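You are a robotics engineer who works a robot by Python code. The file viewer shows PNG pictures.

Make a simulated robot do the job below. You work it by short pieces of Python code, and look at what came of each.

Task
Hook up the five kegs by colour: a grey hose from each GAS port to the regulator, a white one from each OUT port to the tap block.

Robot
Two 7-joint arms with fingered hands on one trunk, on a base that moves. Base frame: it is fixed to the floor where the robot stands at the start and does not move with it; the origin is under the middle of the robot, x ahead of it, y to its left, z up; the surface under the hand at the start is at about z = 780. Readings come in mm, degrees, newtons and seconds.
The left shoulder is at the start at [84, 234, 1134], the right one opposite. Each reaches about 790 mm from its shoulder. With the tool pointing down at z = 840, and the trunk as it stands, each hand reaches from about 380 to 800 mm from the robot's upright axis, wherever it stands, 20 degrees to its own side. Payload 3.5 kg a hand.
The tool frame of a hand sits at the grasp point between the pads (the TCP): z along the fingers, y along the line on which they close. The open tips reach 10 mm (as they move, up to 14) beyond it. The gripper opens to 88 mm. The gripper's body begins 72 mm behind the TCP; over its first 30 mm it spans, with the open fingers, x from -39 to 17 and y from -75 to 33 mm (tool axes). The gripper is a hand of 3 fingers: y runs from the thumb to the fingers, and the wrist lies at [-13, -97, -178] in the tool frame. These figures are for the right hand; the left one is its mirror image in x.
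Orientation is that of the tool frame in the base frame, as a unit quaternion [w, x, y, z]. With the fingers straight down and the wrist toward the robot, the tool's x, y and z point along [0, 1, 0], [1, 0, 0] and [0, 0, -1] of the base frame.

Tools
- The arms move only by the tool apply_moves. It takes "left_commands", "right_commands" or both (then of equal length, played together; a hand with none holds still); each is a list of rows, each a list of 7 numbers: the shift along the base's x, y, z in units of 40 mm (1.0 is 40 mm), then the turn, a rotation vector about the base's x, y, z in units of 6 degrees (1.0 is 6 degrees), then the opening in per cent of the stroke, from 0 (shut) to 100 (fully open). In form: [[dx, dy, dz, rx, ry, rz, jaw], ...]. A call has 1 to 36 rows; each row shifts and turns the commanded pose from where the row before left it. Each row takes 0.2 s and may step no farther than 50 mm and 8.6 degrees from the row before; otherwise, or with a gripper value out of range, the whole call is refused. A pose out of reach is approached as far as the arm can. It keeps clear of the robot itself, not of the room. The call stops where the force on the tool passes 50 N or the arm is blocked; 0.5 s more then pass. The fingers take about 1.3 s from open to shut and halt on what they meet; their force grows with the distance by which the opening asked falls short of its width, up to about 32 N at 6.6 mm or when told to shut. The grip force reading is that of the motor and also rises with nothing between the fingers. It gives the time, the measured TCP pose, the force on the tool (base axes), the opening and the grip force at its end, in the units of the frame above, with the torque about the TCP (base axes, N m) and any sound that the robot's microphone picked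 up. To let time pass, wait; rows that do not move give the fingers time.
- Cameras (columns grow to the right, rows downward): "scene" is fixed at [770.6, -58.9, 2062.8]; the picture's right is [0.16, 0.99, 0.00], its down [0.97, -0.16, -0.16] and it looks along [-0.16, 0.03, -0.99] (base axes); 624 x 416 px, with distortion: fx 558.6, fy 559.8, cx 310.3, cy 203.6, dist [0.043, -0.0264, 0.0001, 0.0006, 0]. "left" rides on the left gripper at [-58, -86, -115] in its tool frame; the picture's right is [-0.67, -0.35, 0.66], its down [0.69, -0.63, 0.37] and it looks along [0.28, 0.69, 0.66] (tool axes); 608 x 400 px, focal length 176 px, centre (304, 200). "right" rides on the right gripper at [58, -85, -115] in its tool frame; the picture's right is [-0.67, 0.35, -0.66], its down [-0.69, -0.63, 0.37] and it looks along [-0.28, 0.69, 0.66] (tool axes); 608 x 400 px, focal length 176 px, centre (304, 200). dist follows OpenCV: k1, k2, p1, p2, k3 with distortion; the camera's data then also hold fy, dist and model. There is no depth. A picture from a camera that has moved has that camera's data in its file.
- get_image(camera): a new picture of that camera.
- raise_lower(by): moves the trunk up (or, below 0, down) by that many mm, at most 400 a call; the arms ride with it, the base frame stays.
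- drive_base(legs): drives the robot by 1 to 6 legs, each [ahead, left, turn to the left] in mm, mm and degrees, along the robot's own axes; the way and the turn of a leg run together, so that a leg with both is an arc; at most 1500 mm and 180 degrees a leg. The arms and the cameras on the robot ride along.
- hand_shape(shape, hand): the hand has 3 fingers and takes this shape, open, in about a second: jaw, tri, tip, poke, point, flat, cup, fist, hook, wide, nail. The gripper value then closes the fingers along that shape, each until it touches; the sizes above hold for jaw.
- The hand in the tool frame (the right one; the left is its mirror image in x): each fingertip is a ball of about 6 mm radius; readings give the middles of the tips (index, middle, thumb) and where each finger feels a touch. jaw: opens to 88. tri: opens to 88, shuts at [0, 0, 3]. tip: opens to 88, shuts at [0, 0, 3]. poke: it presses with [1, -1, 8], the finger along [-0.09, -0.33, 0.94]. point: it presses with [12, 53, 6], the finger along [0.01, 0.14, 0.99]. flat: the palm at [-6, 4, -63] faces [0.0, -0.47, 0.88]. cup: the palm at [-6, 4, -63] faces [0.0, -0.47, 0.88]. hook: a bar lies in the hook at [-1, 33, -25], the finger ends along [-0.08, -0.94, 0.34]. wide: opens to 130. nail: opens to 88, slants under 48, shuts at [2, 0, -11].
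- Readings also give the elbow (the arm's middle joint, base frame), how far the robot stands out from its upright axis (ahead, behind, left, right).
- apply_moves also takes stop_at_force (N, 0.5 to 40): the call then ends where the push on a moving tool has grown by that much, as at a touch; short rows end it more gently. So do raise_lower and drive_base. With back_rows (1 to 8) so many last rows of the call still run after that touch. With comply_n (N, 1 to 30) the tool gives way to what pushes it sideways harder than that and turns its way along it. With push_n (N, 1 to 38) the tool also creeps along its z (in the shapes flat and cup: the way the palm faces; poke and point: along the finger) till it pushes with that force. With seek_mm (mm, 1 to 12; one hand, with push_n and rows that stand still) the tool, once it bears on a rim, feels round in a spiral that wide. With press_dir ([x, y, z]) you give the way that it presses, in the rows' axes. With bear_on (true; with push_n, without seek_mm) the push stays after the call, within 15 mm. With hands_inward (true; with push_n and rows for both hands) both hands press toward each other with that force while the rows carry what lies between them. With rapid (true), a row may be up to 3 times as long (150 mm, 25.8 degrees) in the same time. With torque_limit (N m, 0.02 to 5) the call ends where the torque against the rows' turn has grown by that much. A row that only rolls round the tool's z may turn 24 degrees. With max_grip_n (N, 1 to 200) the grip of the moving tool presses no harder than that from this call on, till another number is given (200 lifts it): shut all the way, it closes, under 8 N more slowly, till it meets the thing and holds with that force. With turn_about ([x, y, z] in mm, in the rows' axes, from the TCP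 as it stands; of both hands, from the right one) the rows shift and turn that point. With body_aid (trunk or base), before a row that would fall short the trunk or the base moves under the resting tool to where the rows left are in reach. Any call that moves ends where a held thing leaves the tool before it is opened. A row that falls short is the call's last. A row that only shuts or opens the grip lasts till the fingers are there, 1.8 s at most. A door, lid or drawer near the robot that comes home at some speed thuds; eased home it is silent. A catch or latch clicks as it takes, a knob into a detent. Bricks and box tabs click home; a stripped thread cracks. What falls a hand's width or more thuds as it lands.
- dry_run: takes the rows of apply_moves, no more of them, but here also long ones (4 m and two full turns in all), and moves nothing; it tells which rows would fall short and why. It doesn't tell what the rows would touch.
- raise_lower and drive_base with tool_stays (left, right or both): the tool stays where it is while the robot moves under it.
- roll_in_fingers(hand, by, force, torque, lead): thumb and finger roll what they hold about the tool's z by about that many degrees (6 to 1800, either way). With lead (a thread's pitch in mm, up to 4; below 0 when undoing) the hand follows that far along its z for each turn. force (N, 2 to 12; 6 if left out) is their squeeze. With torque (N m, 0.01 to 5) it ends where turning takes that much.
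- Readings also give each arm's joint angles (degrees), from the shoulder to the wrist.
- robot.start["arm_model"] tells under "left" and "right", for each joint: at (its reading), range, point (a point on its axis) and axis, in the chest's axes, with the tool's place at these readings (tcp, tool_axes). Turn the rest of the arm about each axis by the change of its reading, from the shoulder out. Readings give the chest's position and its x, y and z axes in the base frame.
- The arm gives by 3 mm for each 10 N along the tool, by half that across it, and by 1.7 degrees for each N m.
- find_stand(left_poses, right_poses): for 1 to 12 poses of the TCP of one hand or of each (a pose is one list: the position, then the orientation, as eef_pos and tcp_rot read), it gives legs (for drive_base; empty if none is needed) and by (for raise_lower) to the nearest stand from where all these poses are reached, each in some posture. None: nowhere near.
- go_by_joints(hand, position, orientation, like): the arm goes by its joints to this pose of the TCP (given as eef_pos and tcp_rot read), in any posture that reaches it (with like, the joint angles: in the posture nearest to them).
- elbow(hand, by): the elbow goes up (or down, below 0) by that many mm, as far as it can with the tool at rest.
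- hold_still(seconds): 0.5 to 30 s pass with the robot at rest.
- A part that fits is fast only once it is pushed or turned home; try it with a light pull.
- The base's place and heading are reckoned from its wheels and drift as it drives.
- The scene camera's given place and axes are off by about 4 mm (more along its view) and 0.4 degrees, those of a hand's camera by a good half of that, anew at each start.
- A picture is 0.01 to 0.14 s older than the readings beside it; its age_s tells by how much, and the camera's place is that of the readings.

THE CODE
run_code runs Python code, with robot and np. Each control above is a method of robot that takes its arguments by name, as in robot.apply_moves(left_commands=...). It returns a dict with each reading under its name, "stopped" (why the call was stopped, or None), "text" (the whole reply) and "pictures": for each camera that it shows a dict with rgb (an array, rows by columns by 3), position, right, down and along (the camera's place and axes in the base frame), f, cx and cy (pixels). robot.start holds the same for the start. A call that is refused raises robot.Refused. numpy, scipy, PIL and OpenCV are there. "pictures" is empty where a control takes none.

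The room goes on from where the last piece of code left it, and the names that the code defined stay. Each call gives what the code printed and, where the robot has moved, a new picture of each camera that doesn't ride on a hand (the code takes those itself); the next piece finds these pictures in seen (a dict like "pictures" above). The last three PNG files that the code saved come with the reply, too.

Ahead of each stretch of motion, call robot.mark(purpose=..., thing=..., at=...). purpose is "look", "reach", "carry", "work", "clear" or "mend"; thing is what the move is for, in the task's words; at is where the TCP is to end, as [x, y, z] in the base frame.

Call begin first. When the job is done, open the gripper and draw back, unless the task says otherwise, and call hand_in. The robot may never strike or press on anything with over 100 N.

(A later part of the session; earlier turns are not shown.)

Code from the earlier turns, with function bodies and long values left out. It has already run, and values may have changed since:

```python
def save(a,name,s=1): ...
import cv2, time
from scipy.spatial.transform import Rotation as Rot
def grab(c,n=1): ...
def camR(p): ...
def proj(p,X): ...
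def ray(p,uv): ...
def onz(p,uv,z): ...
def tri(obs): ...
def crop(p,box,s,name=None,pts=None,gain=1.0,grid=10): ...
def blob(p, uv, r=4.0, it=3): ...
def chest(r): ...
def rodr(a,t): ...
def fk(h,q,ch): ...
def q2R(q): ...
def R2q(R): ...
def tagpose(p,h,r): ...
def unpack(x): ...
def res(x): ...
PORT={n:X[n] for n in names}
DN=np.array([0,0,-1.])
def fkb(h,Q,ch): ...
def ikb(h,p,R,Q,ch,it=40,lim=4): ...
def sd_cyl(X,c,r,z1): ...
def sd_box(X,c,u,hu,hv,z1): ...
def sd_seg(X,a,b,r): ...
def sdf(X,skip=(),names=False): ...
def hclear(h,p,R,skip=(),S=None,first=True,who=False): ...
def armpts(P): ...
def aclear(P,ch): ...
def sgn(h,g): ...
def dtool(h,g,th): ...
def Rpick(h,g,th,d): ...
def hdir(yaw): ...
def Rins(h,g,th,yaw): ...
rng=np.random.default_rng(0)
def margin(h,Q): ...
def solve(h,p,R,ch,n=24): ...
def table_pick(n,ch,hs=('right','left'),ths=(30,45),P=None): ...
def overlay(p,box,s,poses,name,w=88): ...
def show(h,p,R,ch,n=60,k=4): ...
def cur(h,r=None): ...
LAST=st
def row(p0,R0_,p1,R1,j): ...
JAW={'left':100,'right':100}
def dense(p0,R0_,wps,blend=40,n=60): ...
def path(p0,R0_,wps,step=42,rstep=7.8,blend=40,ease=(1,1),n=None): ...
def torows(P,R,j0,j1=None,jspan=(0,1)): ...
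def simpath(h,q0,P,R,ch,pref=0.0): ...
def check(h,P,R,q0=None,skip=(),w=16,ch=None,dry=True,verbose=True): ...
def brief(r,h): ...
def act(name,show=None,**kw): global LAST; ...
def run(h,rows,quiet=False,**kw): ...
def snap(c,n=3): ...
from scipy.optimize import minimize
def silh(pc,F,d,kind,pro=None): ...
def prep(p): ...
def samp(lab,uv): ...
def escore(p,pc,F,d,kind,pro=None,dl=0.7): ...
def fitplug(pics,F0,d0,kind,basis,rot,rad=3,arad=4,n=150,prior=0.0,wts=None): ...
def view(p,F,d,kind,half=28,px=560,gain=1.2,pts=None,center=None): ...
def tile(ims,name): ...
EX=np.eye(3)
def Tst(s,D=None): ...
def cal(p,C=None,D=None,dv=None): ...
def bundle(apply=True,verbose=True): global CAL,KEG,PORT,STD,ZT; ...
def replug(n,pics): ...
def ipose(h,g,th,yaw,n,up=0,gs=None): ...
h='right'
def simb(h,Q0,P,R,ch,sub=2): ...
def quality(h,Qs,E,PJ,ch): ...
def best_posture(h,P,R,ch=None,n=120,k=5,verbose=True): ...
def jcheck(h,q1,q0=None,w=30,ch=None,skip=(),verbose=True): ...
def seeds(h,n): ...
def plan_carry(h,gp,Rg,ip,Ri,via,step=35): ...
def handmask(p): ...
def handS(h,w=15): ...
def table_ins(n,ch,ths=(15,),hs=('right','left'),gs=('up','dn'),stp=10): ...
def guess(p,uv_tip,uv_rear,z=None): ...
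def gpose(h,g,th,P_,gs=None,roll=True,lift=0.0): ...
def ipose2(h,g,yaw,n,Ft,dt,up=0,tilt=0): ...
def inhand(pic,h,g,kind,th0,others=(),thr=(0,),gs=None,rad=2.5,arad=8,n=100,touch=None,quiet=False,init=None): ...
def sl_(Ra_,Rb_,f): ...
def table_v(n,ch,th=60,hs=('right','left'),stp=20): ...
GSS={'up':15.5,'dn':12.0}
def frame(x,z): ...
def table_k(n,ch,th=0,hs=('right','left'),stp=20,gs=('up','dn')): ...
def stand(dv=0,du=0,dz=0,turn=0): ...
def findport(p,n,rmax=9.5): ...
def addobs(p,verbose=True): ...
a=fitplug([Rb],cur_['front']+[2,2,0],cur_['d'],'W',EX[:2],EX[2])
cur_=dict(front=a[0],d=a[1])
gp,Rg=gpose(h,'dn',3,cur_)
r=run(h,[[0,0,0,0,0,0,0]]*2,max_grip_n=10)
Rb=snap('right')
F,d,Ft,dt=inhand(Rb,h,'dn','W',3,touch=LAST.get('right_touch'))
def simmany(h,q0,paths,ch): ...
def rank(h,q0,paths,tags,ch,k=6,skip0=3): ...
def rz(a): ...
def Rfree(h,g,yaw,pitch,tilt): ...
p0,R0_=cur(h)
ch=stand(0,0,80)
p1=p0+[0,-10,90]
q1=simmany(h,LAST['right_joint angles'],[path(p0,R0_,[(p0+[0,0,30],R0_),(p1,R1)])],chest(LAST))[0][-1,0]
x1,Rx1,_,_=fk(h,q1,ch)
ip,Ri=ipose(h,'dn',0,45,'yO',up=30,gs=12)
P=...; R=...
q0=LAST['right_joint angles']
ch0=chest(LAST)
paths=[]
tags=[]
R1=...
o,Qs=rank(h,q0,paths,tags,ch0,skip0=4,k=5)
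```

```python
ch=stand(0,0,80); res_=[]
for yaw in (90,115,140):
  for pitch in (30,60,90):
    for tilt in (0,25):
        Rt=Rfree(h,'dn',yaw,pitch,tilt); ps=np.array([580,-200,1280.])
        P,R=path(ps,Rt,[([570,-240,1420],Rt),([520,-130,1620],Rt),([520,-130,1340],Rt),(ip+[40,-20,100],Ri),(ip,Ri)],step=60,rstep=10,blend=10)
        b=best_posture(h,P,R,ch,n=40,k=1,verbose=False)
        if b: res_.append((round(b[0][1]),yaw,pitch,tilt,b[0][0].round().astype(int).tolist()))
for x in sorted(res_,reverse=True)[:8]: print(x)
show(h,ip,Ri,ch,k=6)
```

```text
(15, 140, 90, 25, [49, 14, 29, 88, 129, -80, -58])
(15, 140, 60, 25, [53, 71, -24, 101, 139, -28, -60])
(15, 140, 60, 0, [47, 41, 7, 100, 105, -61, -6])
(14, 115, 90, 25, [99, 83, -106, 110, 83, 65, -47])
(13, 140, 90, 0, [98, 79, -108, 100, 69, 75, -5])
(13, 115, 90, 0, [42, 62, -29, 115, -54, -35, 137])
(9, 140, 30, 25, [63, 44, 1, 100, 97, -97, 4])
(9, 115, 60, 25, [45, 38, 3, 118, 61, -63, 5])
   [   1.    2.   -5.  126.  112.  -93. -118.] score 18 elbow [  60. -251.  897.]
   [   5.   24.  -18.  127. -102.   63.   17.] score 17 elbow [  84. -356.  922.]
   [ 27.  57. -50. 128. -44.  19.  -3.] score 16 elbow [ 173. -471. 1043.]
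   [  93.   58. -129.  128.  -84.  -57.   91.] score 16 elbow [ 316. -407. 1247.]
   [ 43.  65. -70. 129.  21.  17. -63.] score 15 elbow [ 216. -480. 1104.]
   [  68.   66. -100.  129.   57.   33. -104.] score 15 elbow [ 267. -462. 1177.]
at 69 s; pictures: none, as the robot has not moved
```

```python
robot.mark(purpose='carry',thing='white hose for the yellow keg: lift till its other plug hangs',at=[520.,-130.,1620.])
p0,R0_=cur(h)
P,R=path(p0,R0_,[(p0+[0,0,90],R0_)],step=22); r=run(h,torows(P,R,0)); print(r['right_fingertips'])
Rb=snap('right'); F,d,Ft,dt=inhand(Rb,h,'dn','W',-3,touch=LAST.get('right_touch')); tile([view(Rb,F,d,'W',half=35,px=700,gain=1.3)],'a.png')
ch0=chest(LAST)
for yaw,pitch,tilt,like in ((140,90,0,[98,79,-108,100,69,75,-5]),(125,80,20,[99,83,-106,110,83,65,-47]),(140,60,25,[53,71,-24,101,139,-28,-60])):
    Rt=Rfree(h,'dn',yaw,pitch,tilt); q,e,_=ikb(h,np.array([590,-200,1170.]),Rt,np.array([like],float),ch0); print(q.round(),e); c,dev,x=jcheck(h,q[0],w=15); print(x[::4].round())
```

```text
right t 70.8 stopped None pos [613.2, -84.2, 927.4] F [0.0, -0.3, -0.1] T [0.02, 0.0, 0.02] w 13.5 gf 10.1 
   q [90.9, 53.6, -68.6, 86.7, -107.8, 63.4, 169.7] elbow [363.0, -380.0, 1104.9]
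   right_touch : [[5.1, 7.7, 0.8], [-10.2, 9.3, 1.0], [-1.2, -7.5, -0.2]]
   right joints allow a turn about the tool's z of : [0.0, -70.0]
[[5.3, 12.0, 3.4], [-9.5, 13.0, 3.2], [0.7, -11.0, 2.2]]
in hand: along 8.5 out -2.0 y 0.3 theta -1.8 side -0.3 score 0.282 | world tip [595.9 -67.7 928.3] tilt 94.6
[[ 105.   85. -105.  105.   70.   72.   -6.]] [0.]
   joint path: hand (31.6, 'kegg', [4.0, -23.0, -37.0]) @ 8 arm 91 dev 148 sink 2 maxdq 178
[[ 610.  -88.  931.]
 [ 541.  -87.  934.]
 [ 488.  -82.  966.]
 [ 465.  -77. 1020.]
 [ 478.  -85. 1085.]
 [ 526. -122. 1142.]
 [ 590. -200. 1170.]]
[[ 111.   91. -105.  114.   83.   50.  -29.]] [0.]
   joint path: hand (46.7, 'kegr', [-11.0, 30.0, -26.0]) @ 0 arm 91 dev 139 sink 0 maxdq 199
[[ 610.  -88.  931.]
 [ 545.  -82.  948.]
 [ 499.  -73.  989.]
 [ 482.  -68. 1047.]
 [ 500.  -80. 1110.]
 [ 543. -123. 1158.]
 [ 590. -200. 1170.]]
[[ 57.  76. -20. 105. 139. -25. -58.]] [0.]
   joint path: hand (46.7, 'kegr', [-11.0, 30.0, -26.0]) @ 0 arm 91 dev 114 sink 0 maxdq 247
[[ 610.  -88.  931.]
 [ 573.  -40. 1001.]
 [ 582.  -43. 1102.]
 [ 621.  -98. 1175.]
 [ 650. -165. 1189.]
 [ 641. -201. 1171.]
 [ 590. -200. 1170.]]
at 71 s; pictures: scene, a.png
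```

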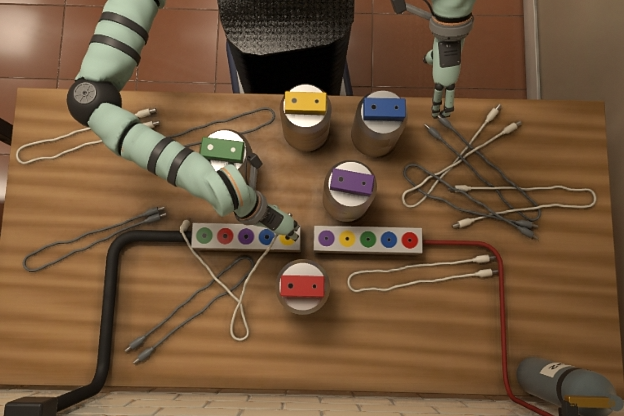

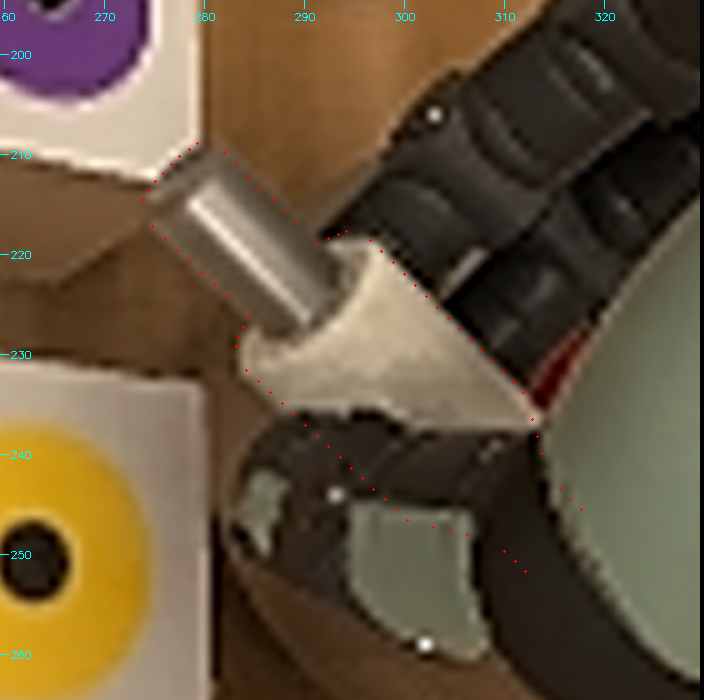

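```python
Rt=Rfree(h,'dn',140,60,25)
r=act('go_by_joints','right',hand='right',position=[590.,-200.,1170.],orientation=R2q(Rt),like=[57,76,-20,105,139,-25,-58])
if not r['stopped'] and r['right_grip_width']>10:
    r=act('raise_lower',['right'],by=120); print(r['chest position'],r['chest axes'],r['left_eef_pos'],r['left_joint angles'],r['trunk travel left (down, up)'])
Rb=snap('right'); F,d,Ft,dt=inhand(Rb,h,'dn','W',-3,gs=10,touch=LAST.get('right_touch')); Lb=snap('left')
tile([view(Rb,F,d,'W',half=35,px=500,gain=1.3),crop(Rb,(0,0,608,400),1,grid=50)],'a.png'); save(Lb['rgb'],'b.png',2)
```

```text
right t 73.6 stopped stopped (right hand): the held thing left the tool; the commanded pose is now the measured one pos [639.9, -91.5, 1048.6] F [0.1, 1.6, -1.1] T [0.01, 0.01, 0.02] w 0.8 gf 0.1 
   q [136.3, 60.6, -128.9, 93.6, 19.3, 12.9, 84.1] elbow [310.8, -364.8, 1274.1]
   heard : thud
   stopped (right hand) : the held thing left the tool; the commanded pose is now the measured one
in hand: along 11.1 out 1.2 y -1.6 theta -9.9 side -1.3 score 0.221 | world tip [ 617.4  -78.7 1043. ] tilt 87.4
at 75 s; pictures: scene, a.png, b.png
```

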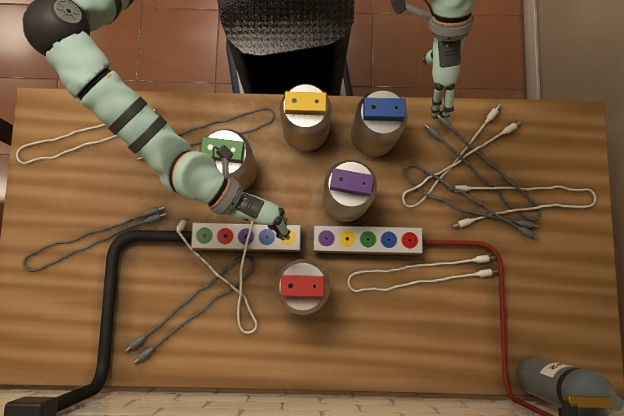

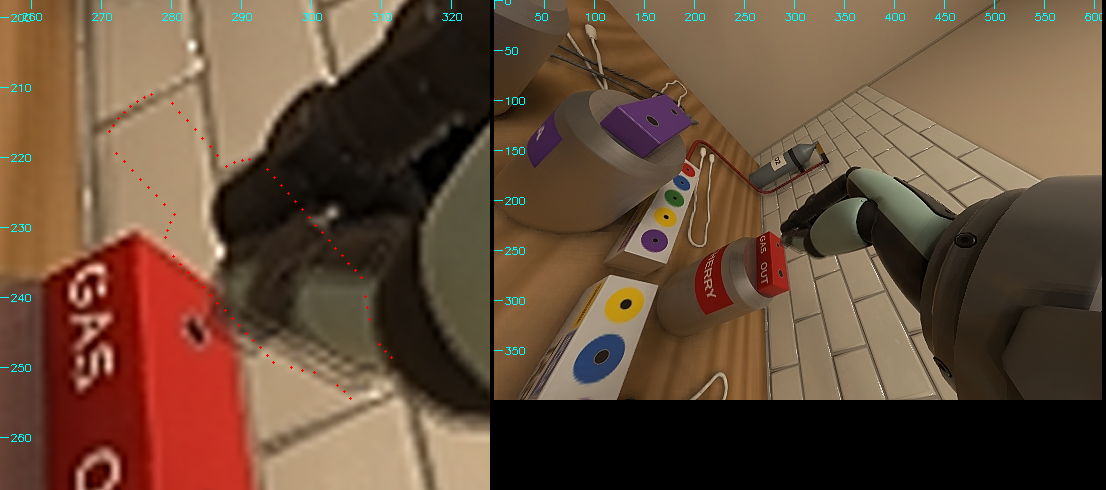

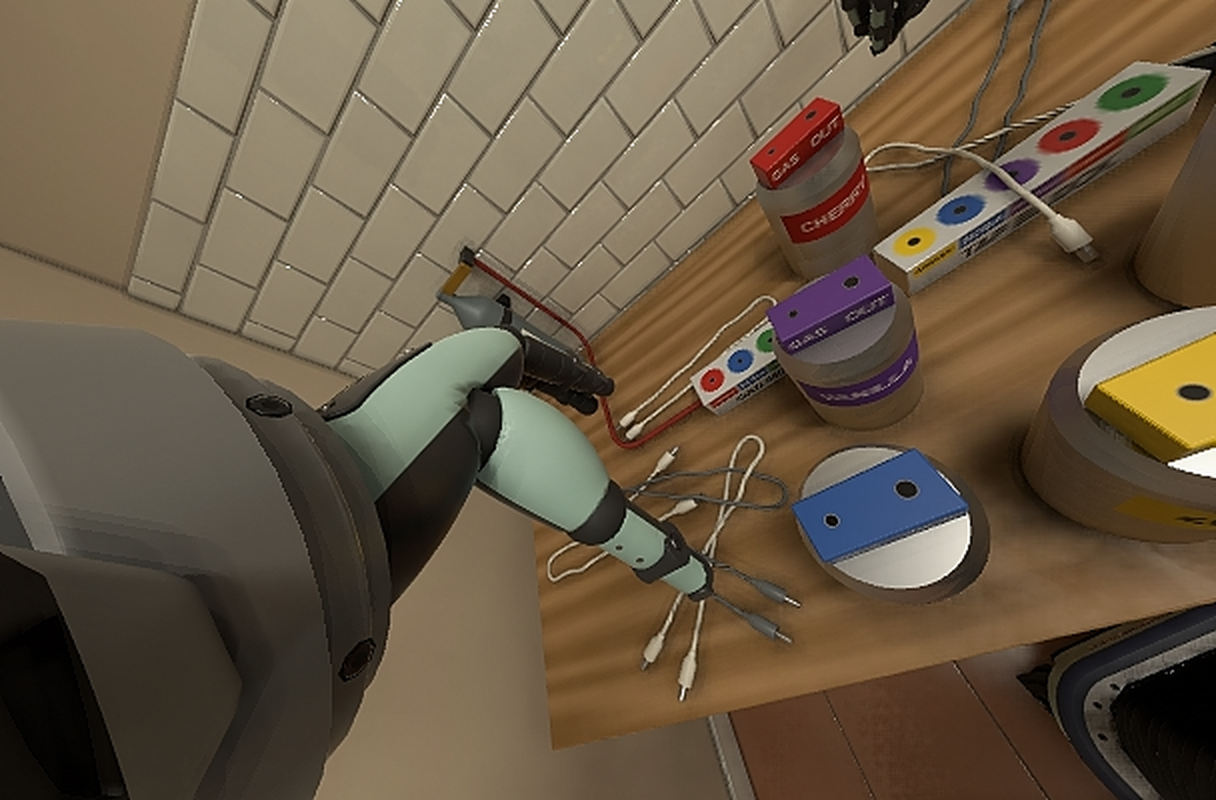

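```python
Sb=snap('scene'); crop(Lb,(490,70,570,150),9,'b.png',gain=1.3); crop(Sb,(160,170,300,350),6,'a.png'); print(LAST['chest position'],LAST['left_eef_pos'])
```

```text
[38.6, 0.7, 1087.7] [447.5, 210.6, 1137.7]
at 75 s; pictures: b.png, a.png
```

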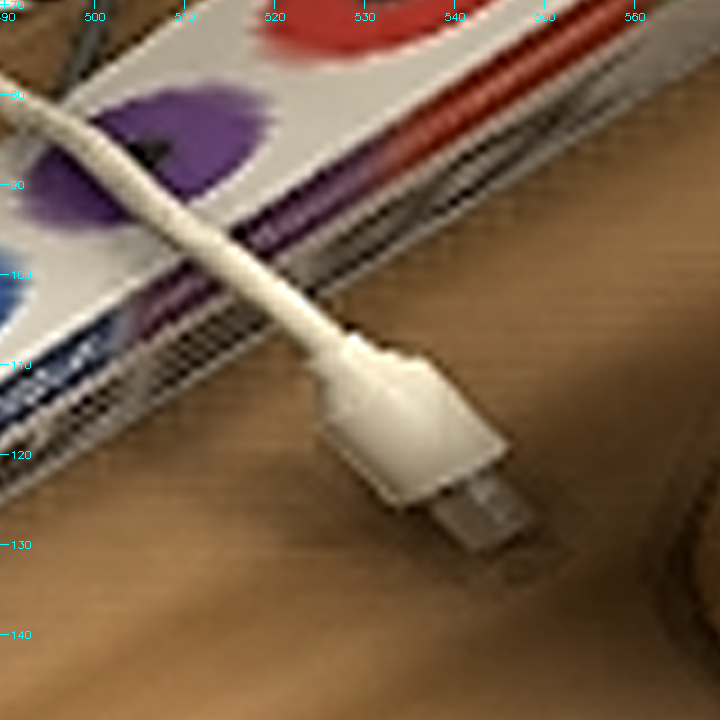

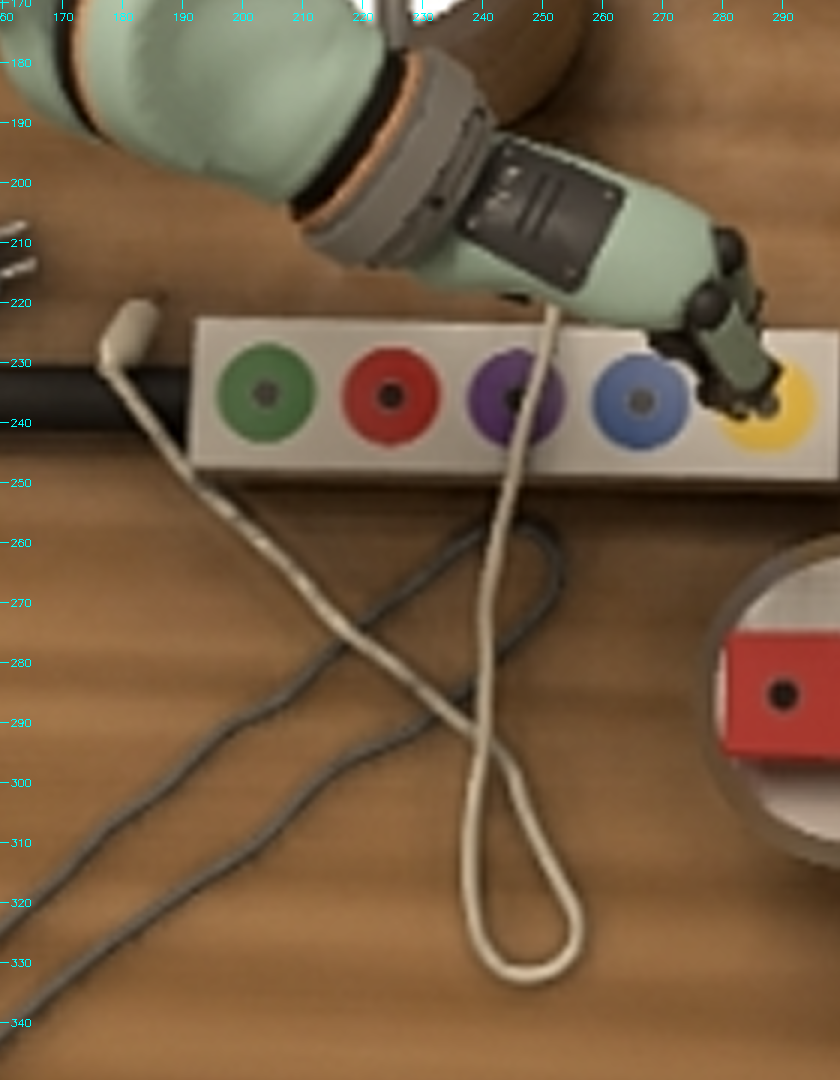

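```python
Lc=cal(Lb); Sc=cal(Sb)
print('hose on block',[onz(Sc,u,833) for u in ((251.8,222),(247,238))], onz(Lc,(514,96),833))
A=onz(Lc,(544,128.5),785.5); 
for z in (800,806,812): 
    B=onz(Lc,(527,108),z); print(A,B,np.linalg.norm(A-B))
B=onz(Lc,(527,108),808); d0=(A-B)/np.linalg.norm(A-B); F0=A-15.5*d0
c=fitplug([Lb],F0,d0,'W',EX,[EX[2],np.cross(d0,EX[2])],rad=3,arad=8,n=300,prior=0.003); print(c,c[1].round(3).tolist())
tile([view(Lb,c[0],c[1],'W',half=25,px=500)],'a.png')
def Rgrip(h,g,th,d,side):
    """plug along d; side = wanted horizontal direction of tool y"""
    y=side-d*(side@d); y/=np.linalg.norm(y); dt=dtool(h,g,th)
    return np.array([d,y,np.cross(d,y)]).T@np.array([dt,[0,1,0],np.cross(dt,[0,1,0])])
def vpose(h,g,th,F,d,side,gs=11,inw=0.0):
    R=Rgrip(h,g,th,d,side); c=np.array([-1.2*(1 if h=='right' else -1),0,3-inw]); return F-gs*d-R@c,R
for g,s in (('dn',1),('up',-1)):
  for th in (50,60,70):
    for roll in (0,):
        p,R=vpose(h,g,th,c[0],c[1],s*np.cross(DN,c[1])); print(g,th,p,R[:,2].round(2),hclear(h,p,R,S=handS(h,26),who=True),hclear(h,p,R,S=handS(h,26),skip=('table',),who=True)); show(h,p,R,chest(LAST),k=3)
```

```text
hose on block [array([ 585. , -156.2,  833. ]), array([ 618.4, -171.8,  833. ])] [ 584.  -158.9  833. ]
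[ 519.3 -145.9  785.5] [ 564.1 -165.4  800. ] 50.97808110789146
[ 519.3 -145.9  785.5] [ 561.4 -161.2  806. ] 49.28461196349908
[ 519.3 -145.9  785.5] [ 558.7 -157.   812. ] 48.79704218259977
(array([ 529.6, -148.5,  793.6]), array([-0.9,  0.3, -0.4]), np.float64(0.353), array([-2.5,  1.5,  0.4, -0.7,  4.2])) [-0.864, 0.304, -0.401]
dn 50 [ 539.4 -152.   801.3] [-0.4  0.1 -0.9] (6.5, 'tap', [-13.0, 33.0, -50.0]) (6.5, 'tap', [-13.0, 33.0, -50.0])
   [  92.   53. -102.   69.  -42.   66.  103.] score 29 elbow [ 362. -382. 1088.]
   [ 90.  54. -98.  69. -46.  67. 105.] score 29 elbow [ 360. -385. 1081.]
   [ 66.  47. -50.  69. 138. -89. -13.] score 23 elbow [ 332. -391.  983.]
dn 60 [ 539.9 -152.1  801.2] [-0.6  0.2 -0.8] (-2.9, 'tap', [-13.0, 33.0, -50.0]) (-2.9, 'tap', [-13.0, 33.0, -50.0])
   [ 88.  48. -98.  56. -45.  82.  99.] score 29 elbow [ 370. -362. 1060.]
   [ 83.  48. -87.  56. -55.  85. 102.] score 29 elbow [ 364. -368. 1043.]
   [  65.   40.  -42.   56.  144. -105.   -7.] score 20 elbow [ 342. -360.  965.]
dn 70 [ 540.4 -152.3  801. ] [-0.7  0.2 -0.7] (-10.1, 'tap', [-13.0, 33.0, -50.0]) (-10.1, 'tap', [-13.0, 33.0, -50.0])
   [ 81.  40. -84.  39. -60. 103.  95.] score 20 elbow [ 373. -333. 1017.]
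   [  92.   38. -119.   39. -146. -100.  -33.] score 17 elbow [ 386. -313. 1051.]
   [  92.   37. -121.   39.  -25.  100.   85.] score 17 elbow [ 387. -311. 1053.]
up 50 [ 541.4 -152.7  800.2] [-0.4  0.1 -0.9] (7.9, 'tap', [5.0, -25.0, -49.0]) (7.9, 'tap', [5.0, -25.0, -49.0])
   [ 106.   15. -135.   37.  -90.  130.  -99.] score 8 elbow [ 396. -183. 1086.]
   [ 107.   -9.  143.   36. -102. -127.  147.] score 4 elbow [ 369. -103. 1066.]
   [  94.  -16.   91.   37.   13.  150. -149.] score 4 elbow [ 355.  -96. 1014.]
up 60 [ 541.7 -152.8  799.8] [-0.6  0.2 -0.8] (-11.8, 'kegr', [-13.0, -97.0, -178.0]) (-11.8, 'kegr', [-13.0, -97.0, -178.0])
  none
up 70 [ 542.  -152.9  799.3] [-0.7  0.2 -0.7] (-32.6, 'kegr', [-13.0, -97.0, -178.0]) (-32.6, 'kegr', [-13.0, -97.0, -178.0])
  none
at 75 s; pictures: a.png
```

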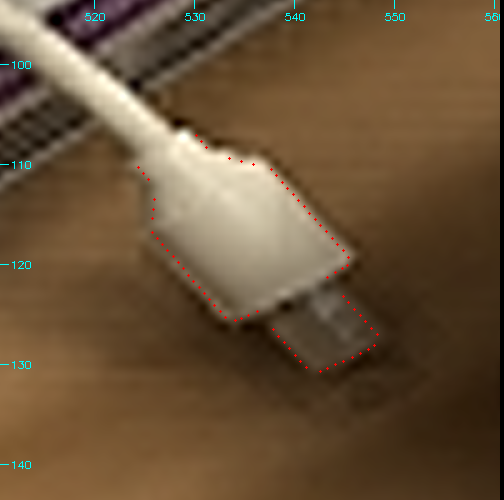

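```python
PF,PD=c[0],c[1]
gp,Rg=vpose(h,'dn',48,PF,PD,np.cross(DN,PD)); p0,R0_=cur(h); JAW[h]=0
hov=gp+[5,0,40]
P,R=path(p0,R0_,[(gp+[25,10,150],sl_(R0_,Rg,.85)),(hov,Rg)],step=35,blend=30)
Q,t=check(h,np.concatenate([P,[gp]]),np.concatenate([R,[Rg]]),skip=('table',),w=28)
print([hclear(h,p,r_,who=True,skip=('table','tap'))[:2] for p,r_ in zip(P,R)])
if 'every row' in t:
    robot.mark(purpose='mend',thing='white hose plug that slipped over the tap block',at=[float(v) for v in gp])
    r=run(h,torows(P,R,0,32,(0,.3)))
    Rb=snap('right'); handmask(Rb); Lb2=snap('left')
    c=fitplug([Rb,Lb],PF,PD,'W',EX,[EX[2],np.cross(PD,EX[2])],rad=3,arad=6,n=300,prior=0.002); print(c,c[1].round(3).tolist())
    tile([view(Rb,c[0],c[1],'W',half=45,px=720,gain=1.6),view(Lb2,c[0],c[1],'W',half=45,px=720,gain=1.3)],'a.png')
```

```text
rows 11 hand clear (5.1, 'kegg', [60.0, -89.0, -119.0]) at 11 | sim err 0 margin 2 arm clear 54@10 minJ6 18 end [ 111.   43. -142.   71.    3.   61.   78.] elbow [ 383. -320. 1154.]
  dry: every row is in reach
[(95.7, 'kegr'), (93.0, 'kegr'), (90.4, 'kegr'), (91.4, 'kegr'), (96.5, 'kegr'), (75.5, 'kegg'), (54.7, 'kegg'), (43.1, 'kegg'), (37.8, 'kegg'), (30.0, 'kegg'), (23.0, 'kegg')]
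right t 77.0 stopped None pos [541.0, -151.6, 841.0] F [0.7, 0.6, -1.1] T [0.02, 0.01, -0.01] w 24.7 gf 0.0 
   q [107.8, 51.0, -126.3, 72.7, -17.5, 62.1, 91.8] elbow [364.6, -355.5, 1164.3]
   right joints allow a turn about the tool's z of : [40.0, -50.0]
(array([ 530.5, -150.1,  791.4]), array([-0.9,  0.3, -0.4]), np.float64(0.47), array([ 0.9, -1.5, -2.2, -0.1, -0.2])) [-0.863, 0.304, -0.404]
at 77 s; pictures: scene, a.png
```

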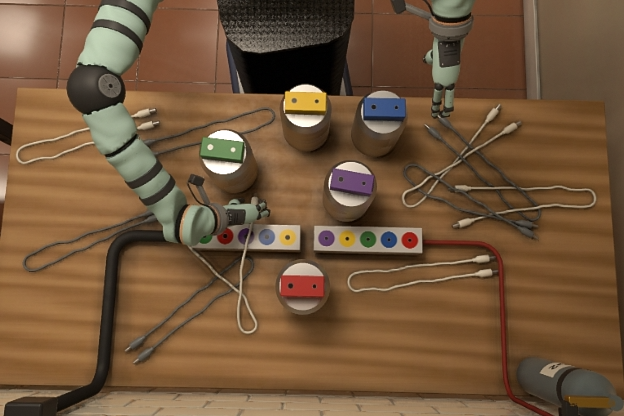

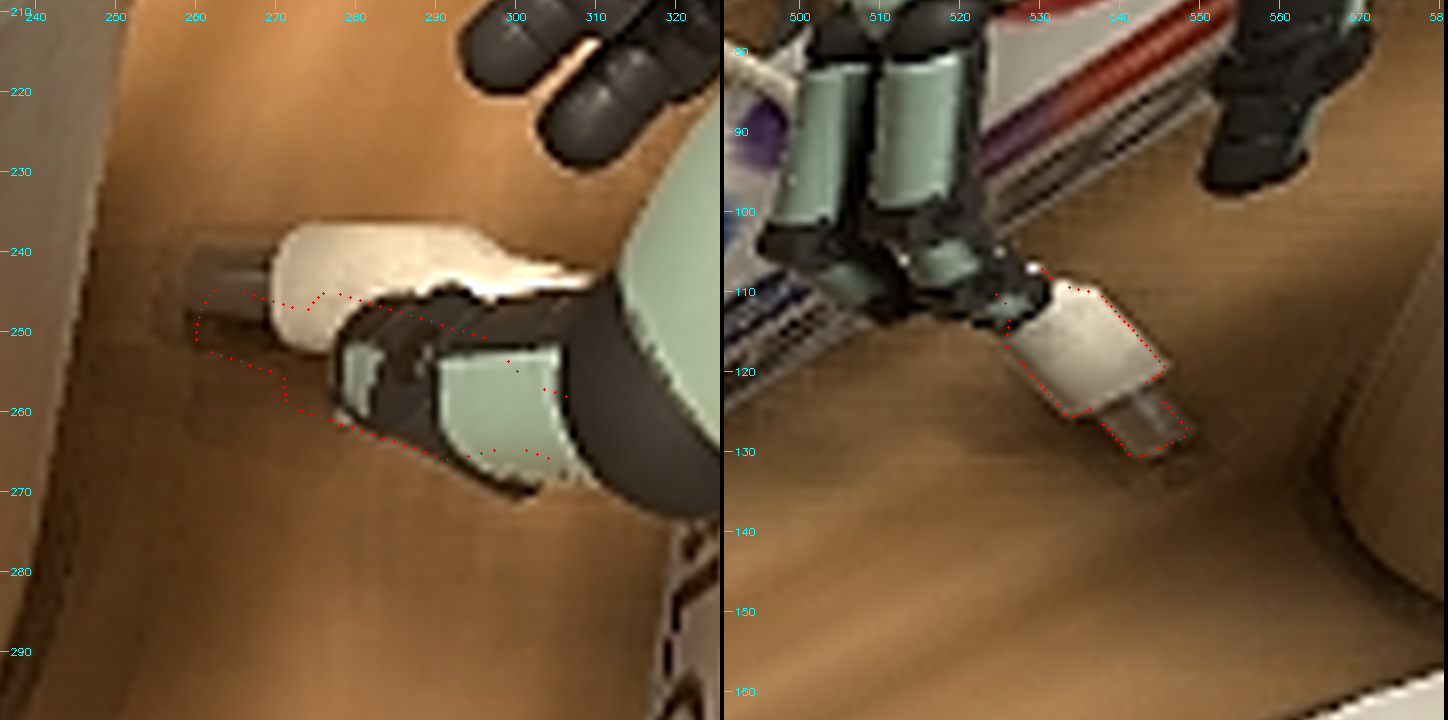

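```python
def guess3(obs_tip,obs_rear):
    A,ea=tri([(cal(p),uv) for p,uv in obs_tip]); B,eb=tri([(cal(p),uv) for p,uv in obs_rear]); d=(A-B)/np.linalg.norm(A-B)
    print('tip',A,'rear',B,'len %.1f'%np.linalg.norm(A-B),ea,eb); return A*.695+B*.305,d
F0,d0=guess3([(Rb,(260.5,244)),(Lb,(544,128))],[(Rb,(305,245.3)),(Lb,(527,108.5))])
def fit3(pics,F0,d0,kind,rad=2.5,arad=6,n=250,prior=0.002):
    a=np.cross(d0,EX[np.argmin(np.abs(d0))]); a/=np.linalg.norm(a)
    c=fitplug(pics,F0,d0,kind,EX,[a,np.cross(d0,a)],rad=rad,arad=arad,n=n,prior=prior); print('fit front',c[0],'d',c[1].round(3).tolist(),'score',c[2]); return c[0],c[1]
PF,PD=fit3([Rb,Lb],F0,d0,'W')
tile([view(Rb,PF,PD,'W',half=35,px=560,gain=1.6),view(Lb,PF,PD,'W',half=25,px=560,gain=1.3)],'a.png')
sd=np.cross(DN,PD); sd/=np.linalg.norm(sd)
for th in (45,52,60):
  for roll in (-15,0,15):
    s2=Rot.from_rotvec(PD*np.radians(roll)).apply(sd); p,R=vpose(h,'dn',th,PF,PD,s2); print(th,roll,p,hclear(h,p,R,S=handS(h,24),who=True),hclear(h,p,R,S=handS(h,24),skip=('table',),who=True),hclear(h,p,R,S=handS(h,24),skip=('table','tap'),who=True))
```

```text
tip [ 516.  -143.3  791.4] rear [ 554.6 -150.5  819.9] len 48.6 [array([ 1.9, -0.2]), array([1.6, 0.2])] [array([-0.1,  0. ]), array([-0.1, -0. ])]
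fit front [ 527.4 -145.   799. ] d [-0.784, 0.16, -0.6] score 0.644
45 -15 [ 535.2 -147.3  808.6] (13.4, 'kegg', [60.0, -89.0, -119.0]) (13.4, 'kegg', [60.0, -89.0, -119.0]) (13.4, 'kegg', [60.0, -89.0, -119.0])
45 0 [ 535.3 -146.6  808.7] (-19.0, 'kegg', [60.0, -89.0, -119.0]) (-19.0, 'kegg', [60.0, -89.0, -119.0]) (-19.0, 'kegg', [60.0, -89.0, -119.0])
45 15 [ 535.5 -145.8  808.6] (-18.1, 'kegg', [60.0, -89.0, -119.0]) (-18.1, 'kegg', [60.0, -89.0, -119.0]) (-18.1, 'kegg', [60.0, -89.0, -119.0])
52 -15 [ 535.6 -147.4  808.7] (15.1, 'table', [0.0, -17.0, 3.0]) (23.0, 'kegg', [60.0, -89.0, -119.0]) (23.0, 'kegg', [60.0, -89.0, -119.0])
52 0 [ 535.7 -146.7  808.8] (-7.8, 'kegg', [60.0, -89.0, -119.0]) (-7.8, 'kegg', [60.0, -89.0, -119.0]) (-7.8, 'kegg', [60.0, -89.0, -119.0])
52 15 [ 535.9 -146.   808.7] (-13.6, 'kegg', [60.0, -89.0, -119.0]) (-13.6, 'kegg', [60.0, -89.0, -119.0]) (-13.6, 'kegg', [60.0, -89.0, -119.0])
60 -15 [ 536.  -147.4  808.7] (15.3, 'table', [0.0, -17.0, 3.0]) (26.6, 'tap', [5.0, -24.0, -49.0]) (27.6, 'kegg', [0.0, -17.0, 3.0])
60 0 [ 536.1 -146.7  808.8] (8.7, 'kegg', [60.0, -89.0, -119.0]) (8.7, 'kegg', [60.0, -89.0, -119.0]) (8.7, 'kegg', [60.0, -89.0, -119.0])
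60 15 [ 536.3 -146.1  808.7] (-3.3, 'kegg', [60.0, -89.0, -119.0]) (-3.3, 'kegg', [60.0, -89.0, -119.0]) (-3.3, 'kegg', [60.0, -89.0, -119.0])
at 77 s; pictures: a.png
```

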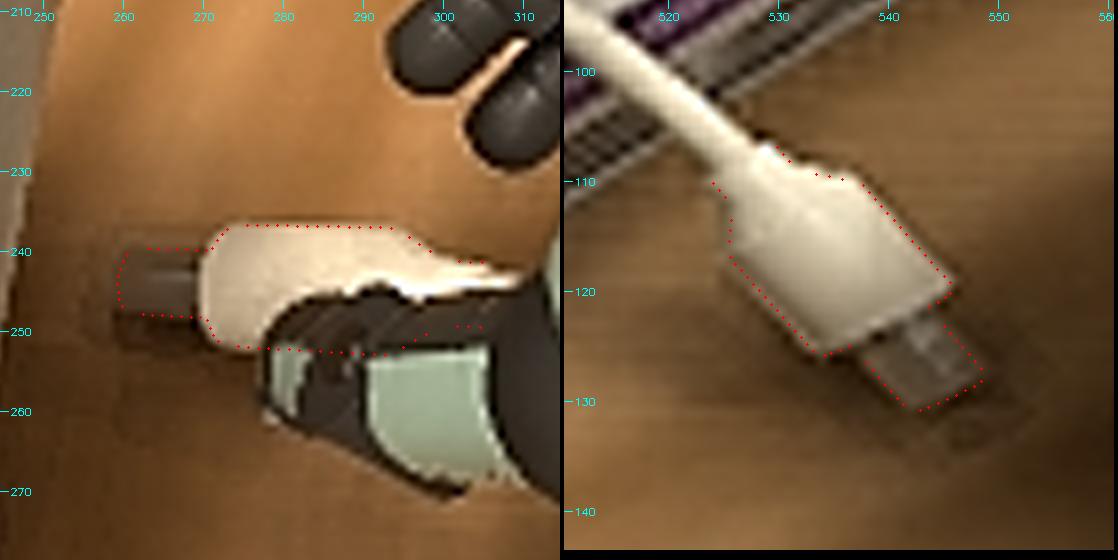

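```python
s2=Rot.from_rotvec(PD*np.radians(-8)).apply(sd); gp,Rg=vpose(h,'dn',65,PF,PD,s2,gs=12.5); p0,R0_=cur(h)
P,R=path(p0,R0_,[(gp+[3,0,18],Rg),(gp,Rg)],step=12,blend=8); Q,t=check(h,P,R,skip=('table',),w=26)
r=run(h,torows(P,R,32,32)); print(gp)
Rb=snap('right'); handmask(Rb); Lb2=snap('left'); handmask(Lb2)
F2,D2=fit3([Rb,Lb2],PF,PD,'W',rad=2,arad=4); p0,R0_=cur(h); print('centre in tool',R0_.T@(F2-12.5*D2-p0),R0_.T@D2)
tile([view(Rb,F2,D2,'W',half=35,px=560,gain=1.6),view(Lb2,F2,D2,'W',half=25,px=560,gain=1.3)],'a.png')
```

```text
rows 5 hand clear (20.0, 'tap', [-12.0, 33.0, -38.0]) at 5 | sim err 0 margin 22 arm clear 54@4 minJ6 67 end [  97.   43. -122.   55.  -23.   83.   72.] elbow [ 382. -328. 1103.]
  dry: every row is in reach
right t 78.3 stopped None pos [538.7, -147.8, 809.4] F [-0.1, -0.4, -0.8] T [0.01, 0.03, 0.03] w 24.7 gf 0.0 
   q [97.8, 43.1, -121.4, 55.7, -22.7, 82.7, 73.0] elbow [380.5, -330.8, 1104.8]
   right joints allow a turn about the tool's z of : [60.0, -20.0]
[ 537.5 -147.4  809.7]
fit front [ 527.5 -145.7  798.4] d [-0.789, 0.156, -0.595] score 0.666
centre in tool [-0.4 -0.4  3.8] [ 0.4 -0.   0.9]
at 78 s; pictures: scene, a.png
```

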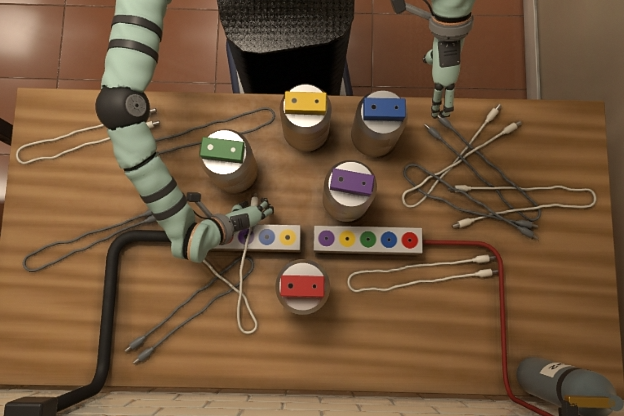

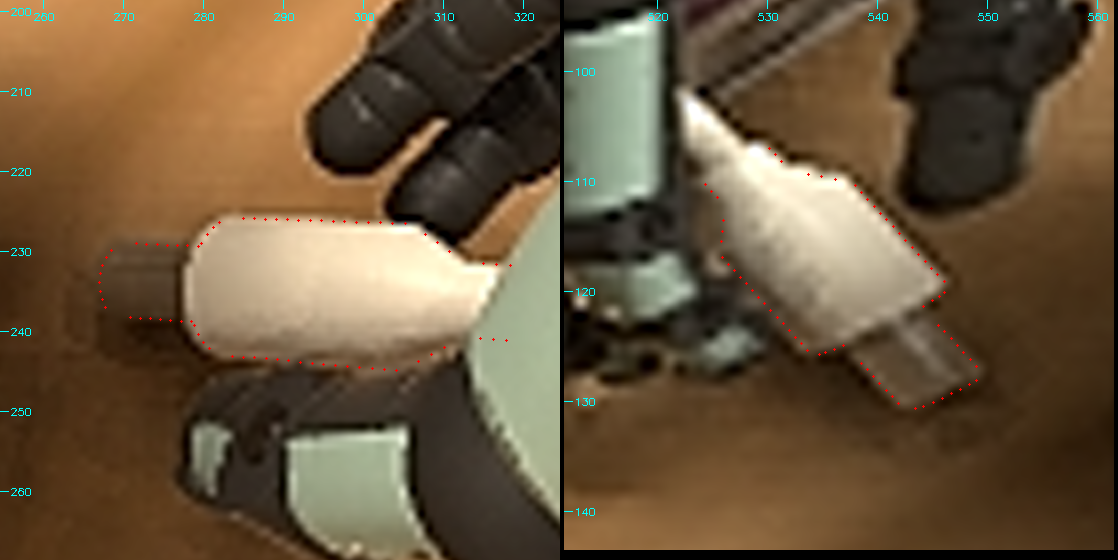

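```python
def st_(r,h):
    print('t',r['t'],r['stopped'],'pos',r[h+'_eef_pos'],'F',r[h+'_force'],'w',r[h+'_grip_width'],'gf',r[h+'_grip_force'],'touch',r.get(h+'_touch'),r.get('heard',''))
r=run(h,[[0,0,0,0,0,0,0]],max_grip_n=8,quiet=True); st_(r,h)
Rb=snap('right',2); F,d,Ft,dt=inhand(Rb,h,'dn','W',65,gs=12,touch=LAST.get('right_touch')); ims=[view(Rb,F,d,'W',half=30,px=480,gain=1.5)]
robot.mark(purpose='carry',thing='white hose plug to the yellow port of the tap block',at=[float(v) for v in PORT['Ty']+[0,0,15]])
p0,R0_=cur(h); P,R=path(p0,R0_,[(p0+[8,5,75],R0_)],step=22); r=run(h,torows(P,R,0),quiet=True); st_(r,h)
Rb=snap('right',2); F,d,Ft,dt=inhand(Rb,h,'dn','W',68,gs=12,touch=LAST.get('right_touch')); ims.append(view(Rb,F,d,'W',half=30,px=480,gain=1.5))
r=act('hold_still',seconds=2); st_(r,h)
Rb=snap('right',2); F,d,Ft,dt=inhand(Rb,h,'dn','W',70,gs=12,touch=LAST.get('right_touch')); ims.append(view(Rb,F,d,'W',half=30,px=480,gain=1.5)); tile(ims,'a.png')
```

```text
t 79.6 None pos [538.7, -147.9, 809.5] F [-0.2, -0.9, -0.7] w 8.2 gf 8.0 touch [[2.9, 7.2, 4.0], [-8.0, 7.1, 3.7], [-1.0, -5.9, 3.0]] 
in hand: along 13.4 out 2.6 y 1.3 theta 66.2 side -0.6 score 0.247 | world tip [ 516.8 -141.7  787.2] tilt 52.1
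t 81.3 None pos [548.0, -142.5, 884.3] F [0.5, 0.7, -0.5] w 8.2 gf 7.7 touch [[2.8, 7.1, 4.1], [-7.7, 7.4, 2.5], [-0.9, -5.8, 3.6]] 
in hand: along 14.8 out 3.0 y 1.1 theta 64.0 side 1.4 score 0.355 | world tip [ 524.5 -135.2  861.9] tilt 54.6
t 83.3 None pos [547.7, -142.8, 884.7] F [0.4, -0.5, 0.0] w 8.1 gf 7.7 touch [[4.0, 5.3, 4.7], [-9.2, 6.6, 2.8], [-2.3, -7.2, 3.0]] 
in hand: along 12.5 out 2.7 y 0.4 theta 60.4 side -3.5 score 0.349 | world tip [ 524.3 -139.   864.8] tilt 57.6
at 84 s; pictures: scene, a.png
```

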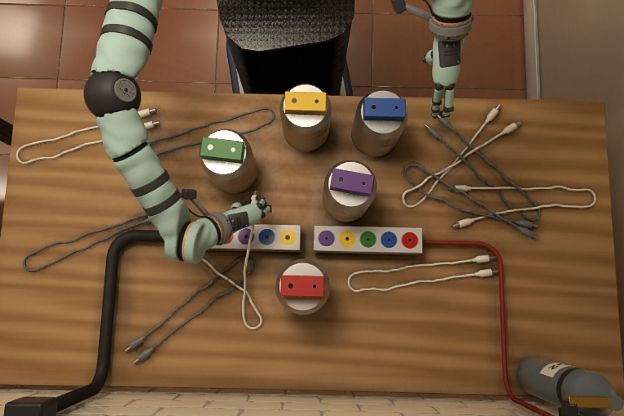

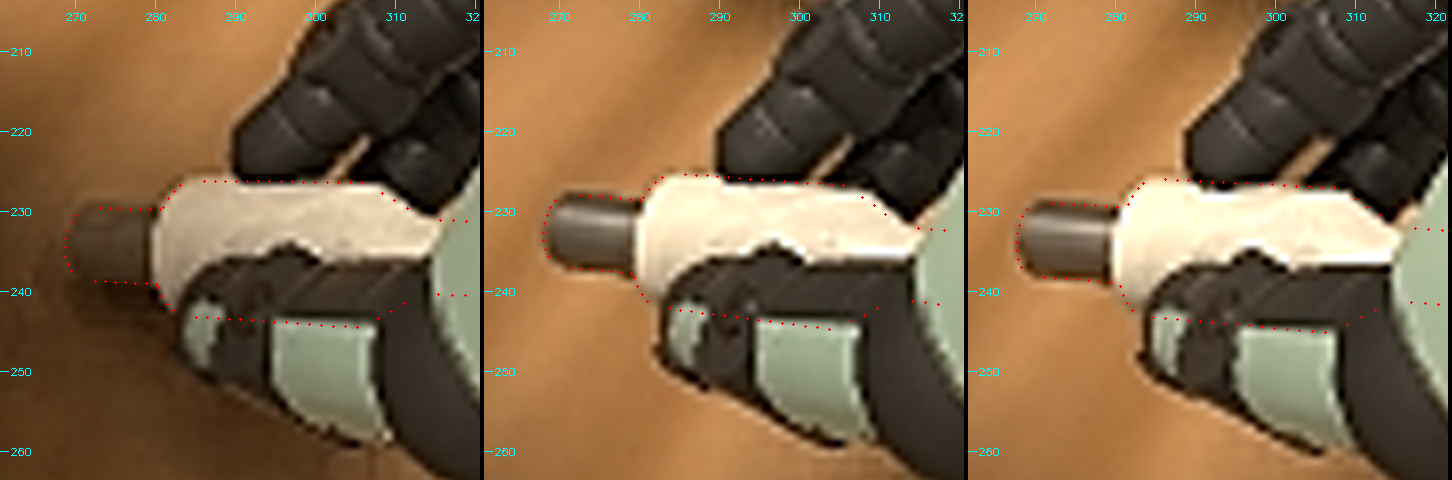

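```python
import inspect
def inhand(pic,h,g,kind,th0,others=(),thr=(0,),gs=None,arad=8,n=100,touch=None,quiet=False):
    p0,R0_=pic['tp'],pic['tR']; handmask(pic); Rz,t=Tst(pic['stand']); p0=Rz@p0+t; R0_=Rz@R0_
    for o in others: handmask(o) if o['name']!='scene' else None
    pics=[pic]+list(others); pcs=[cal(p) for p in pics]; T=np.array([x for x in (touch or []) if x is not None],float).reshape(-1,3); gs=gs or GSS[g]
    def pose(x):
        d0=dtool(h,g,x[3]); d=d0*np.cos(np.radians(x[4]))+np.array([0,1,0])*np.sin(np.radians(x[4])); e=np.array([-d0[2]*sgn(h,g),0,d0[0]*sgn(h,g)])
        return np.array([0,x[2],3.])+x[1]*e+x[0]*d,d
    def f(x,dl=.7):
        Ft,dt=pose(x); s=-sum(escore(p,pc,p0+R0_@Ft,R0_@dt,kind,dl=dl)*(1 if i==0 else .6) for i,(p,pc) in enumerate(zip(pics,pcs)))
        s+=0.004*((x[1]/3)**2+(x[4]/2.5)**2+((x[0]-gs)/5)**2+(x[2]/1.0)**2)
        if len(T):
            v=T-Ft; a=v@dt; rr=np.linalg.norm(v-a[:,None]*dt,axis=1); want=np.where(-a<22.5,7.3,np.maximum(7.3-(-a-22.5)*.55,3.5)); s+=0.008*np.sum(np.log1p(((rr-want)/0.9)**2))
        return s
    c0=np.array([gs,0,0,th0,0]); sc=np.array([4,3,1.2,arad,4.]); Xs=np.concatenate([c0+[0,0,0,k,0]+rng.uniform(-1,1,(n,5))*sc for k in thr]); v=[f(x,1.1) for x in Xs]; best=None
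    for i in np.argsort(v)[:5]:
        s=minimize(f,Xs[i],method='Nelder-Mead',options=dict(xatol=.03,fatol=1e-4,initial_simplex=np.vstack([Xs[i],Xs[i]+np.diag(sc*.25)])))
        if best is None or s.fun<best.fun: best=s
    Ft,dt=pose(best.x); F=p0+R0_@Ft; d=R0_@dt
    if not quiet: print('in hand: along %.1f out %.1f y %.1f theta %.1f side %.1f'%tuple(best.x),'score %.3f'%-best.fun,'| world tip',F+15.5*d,'tilt %.1f'%np.degrees(np.arccos(-d[2])))
    return F,d,Ft,dt
Lb=snap('left',2); F,d,Ft,dt=inhand(Rb,h,'dn','W',64,others=[Lb],gs=13,touch=LAST.get('right_touch'))
p0,R0_=cur(h); ip,Ri=ipose2(h,'dn',38,'Ty',Ft,dt,up=31); print(hclear(h,ip-[0,0,31],Ri,skip=('tap',),who=True))
P,R=path(p0,R0_,[(p0+[25,15,35],sl_(R0_,Ri,.45)),(ip+[-5,-5,25],Ri),(ip,Ri)],step=30,blend=25)
Q,t=check(h,P,R,skip=('table',))
if 'every row' in t:
    r=run(h,torows(P,R,0)); 
    Rb=snap('right',2); Sb=snap('scene',2); Lb=snap('left',2)
    F,d,Ft,dt=inhand(Rb,h,'dn','W',62,others=[Lb],thr=(-12,0,12),gs=13,touch=LAST.get('right_touch')); print(PORT['Ty'],findport(Rb,'Ty'),findport(Lb,'Ty'))
    tile([view(Rb,F,d,'W',half=45,px=720,pts=[PORT['Ty']],gain=1.6),view(Lb,F,d,'W',half=30,px=720,pts=[PORT['Ty']])],'a.png')
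```

```text
in hand: along 13.0 out 3.2 y 0.6 theta 63.4 side -0.7 score 0.593 | world tip [ 525.3 -137.3  863.2] tilt 54.9
(43.5, 'reg', [-9.0, 12.0, 3.0])
rows 11 hand clear (42.5, 'kegg', [3.0, -23.0, -24.0]) at 0 | sim err 0 margin 26 arm clear 84@10 minJ6 71 end [ 101.   41. -108.   54.  -34.   71.   28.] elbow [ 383. -311. 1136.]
  dry: every row is in reach
right t 94.2 stopped None pos [625.9, -86.7, 876.0] F [-0.3, -0.8, -0.6] T [0.05, 0.0, 0.0] w 6.1 gf 6.0 
   q [102.1, 42.1, -108.0, 57.3, -33.0, 68.8, 29.6] elbow [381.7, -316.0, 1140.3]
   right_touch : [[1.8, 7.2, 5.1], [-8.3, 7.2, 3.4], [-1.2, -6.0, 3.2]]
   right joints allow a turn about the tool's z of : [190.0, -210.0]
in hand: along 10.4 out 4.5 y 0.5 theta 51.6 side 1.7 score 0.341 | world tip [625.3 -85.1 847.1] tilt 11.9
[630.1 -84.3 829.9] (array([257.7, 233.8]), array([-0.1,  1.3,  0. ]), np.float32(5.573033)) None
at 94 s; pictures: scene, a.png
```

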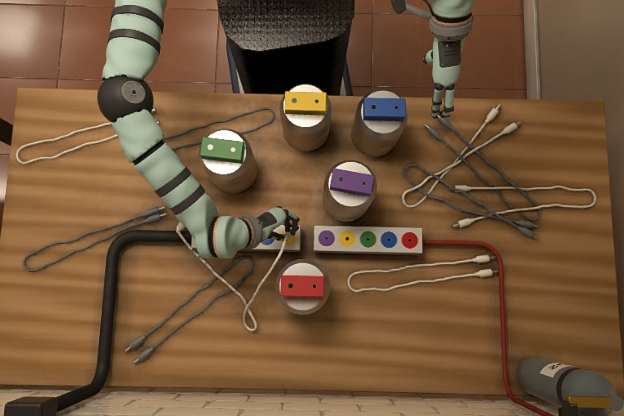

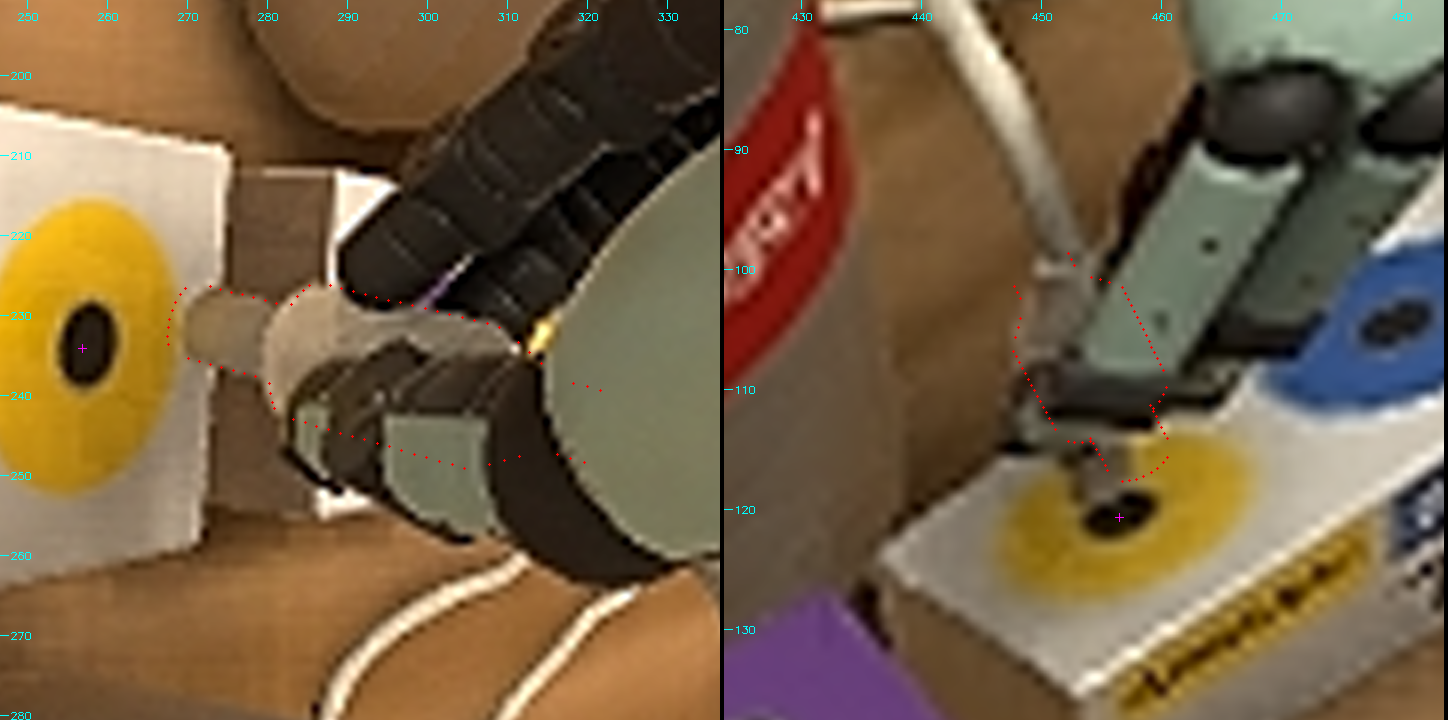

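```python
A,e=tri([(cal(Rb),(272.6,232.2)),(cal(Lb),(454.2,117.0))]); print(A,e)
Lc=cal(Lb); best=min((abs(np.linalg.norm(onz(Lc,(451,99.5),z)-A)-50.5),z) for z in np.arange(880,900,.5)); B=onz(Lc,(451,99.5),best[1]); print(B,best)
p0,R0_=cur(h)
for dth in (58,66):
    d0=R0_@dtool(h,'dn',dth); F2,D2=fit3([Rb,Lb],A-15.5*d0,d0,'W',rad=1.5,arad=6,prior=0.004); print(R0_.T@(F2-p0),(R0_.T@D2).round(3).tolist(),'tip',F2+15.5*D2)
tile([view(Rb,F2,D2,'W',half=30,px=600,pts=[PORT['Ty']],gain=1.8),view(Lb,F2,D2,'W',half=20,px=600,pts=[PORT['Ty']],gain=1.4),view(Sb,F2,D2,'W',half=20,px=400,pts=[PORT['Ty']],gain=1.4)],'a.png')
```

```text
[628.8 -80.3 846.9] [array([0.5, 0.9]), array([0.5, 0.2])]
[632.8 -81.3 897. ] (np.float64(0.20861328584378214), np.float64(897.0))
fit front [629.1 -79.6 860. ] d [-0.122, 0.028, -0.992] score 0.497
[ 1.1  3.4 17.4] [0.518, 0.086, 0.851] tip [627.2 -79.2 844.6]
fit front [627.6 -80.  860.5] d [0.01, 0.018, -1.0] score 0.449
[ 2.1  4.1 16.3] [0.433, -0.002, 0.901] tip [627.8 -79.7 845. ]
at 94 s; pictures: a.png
```

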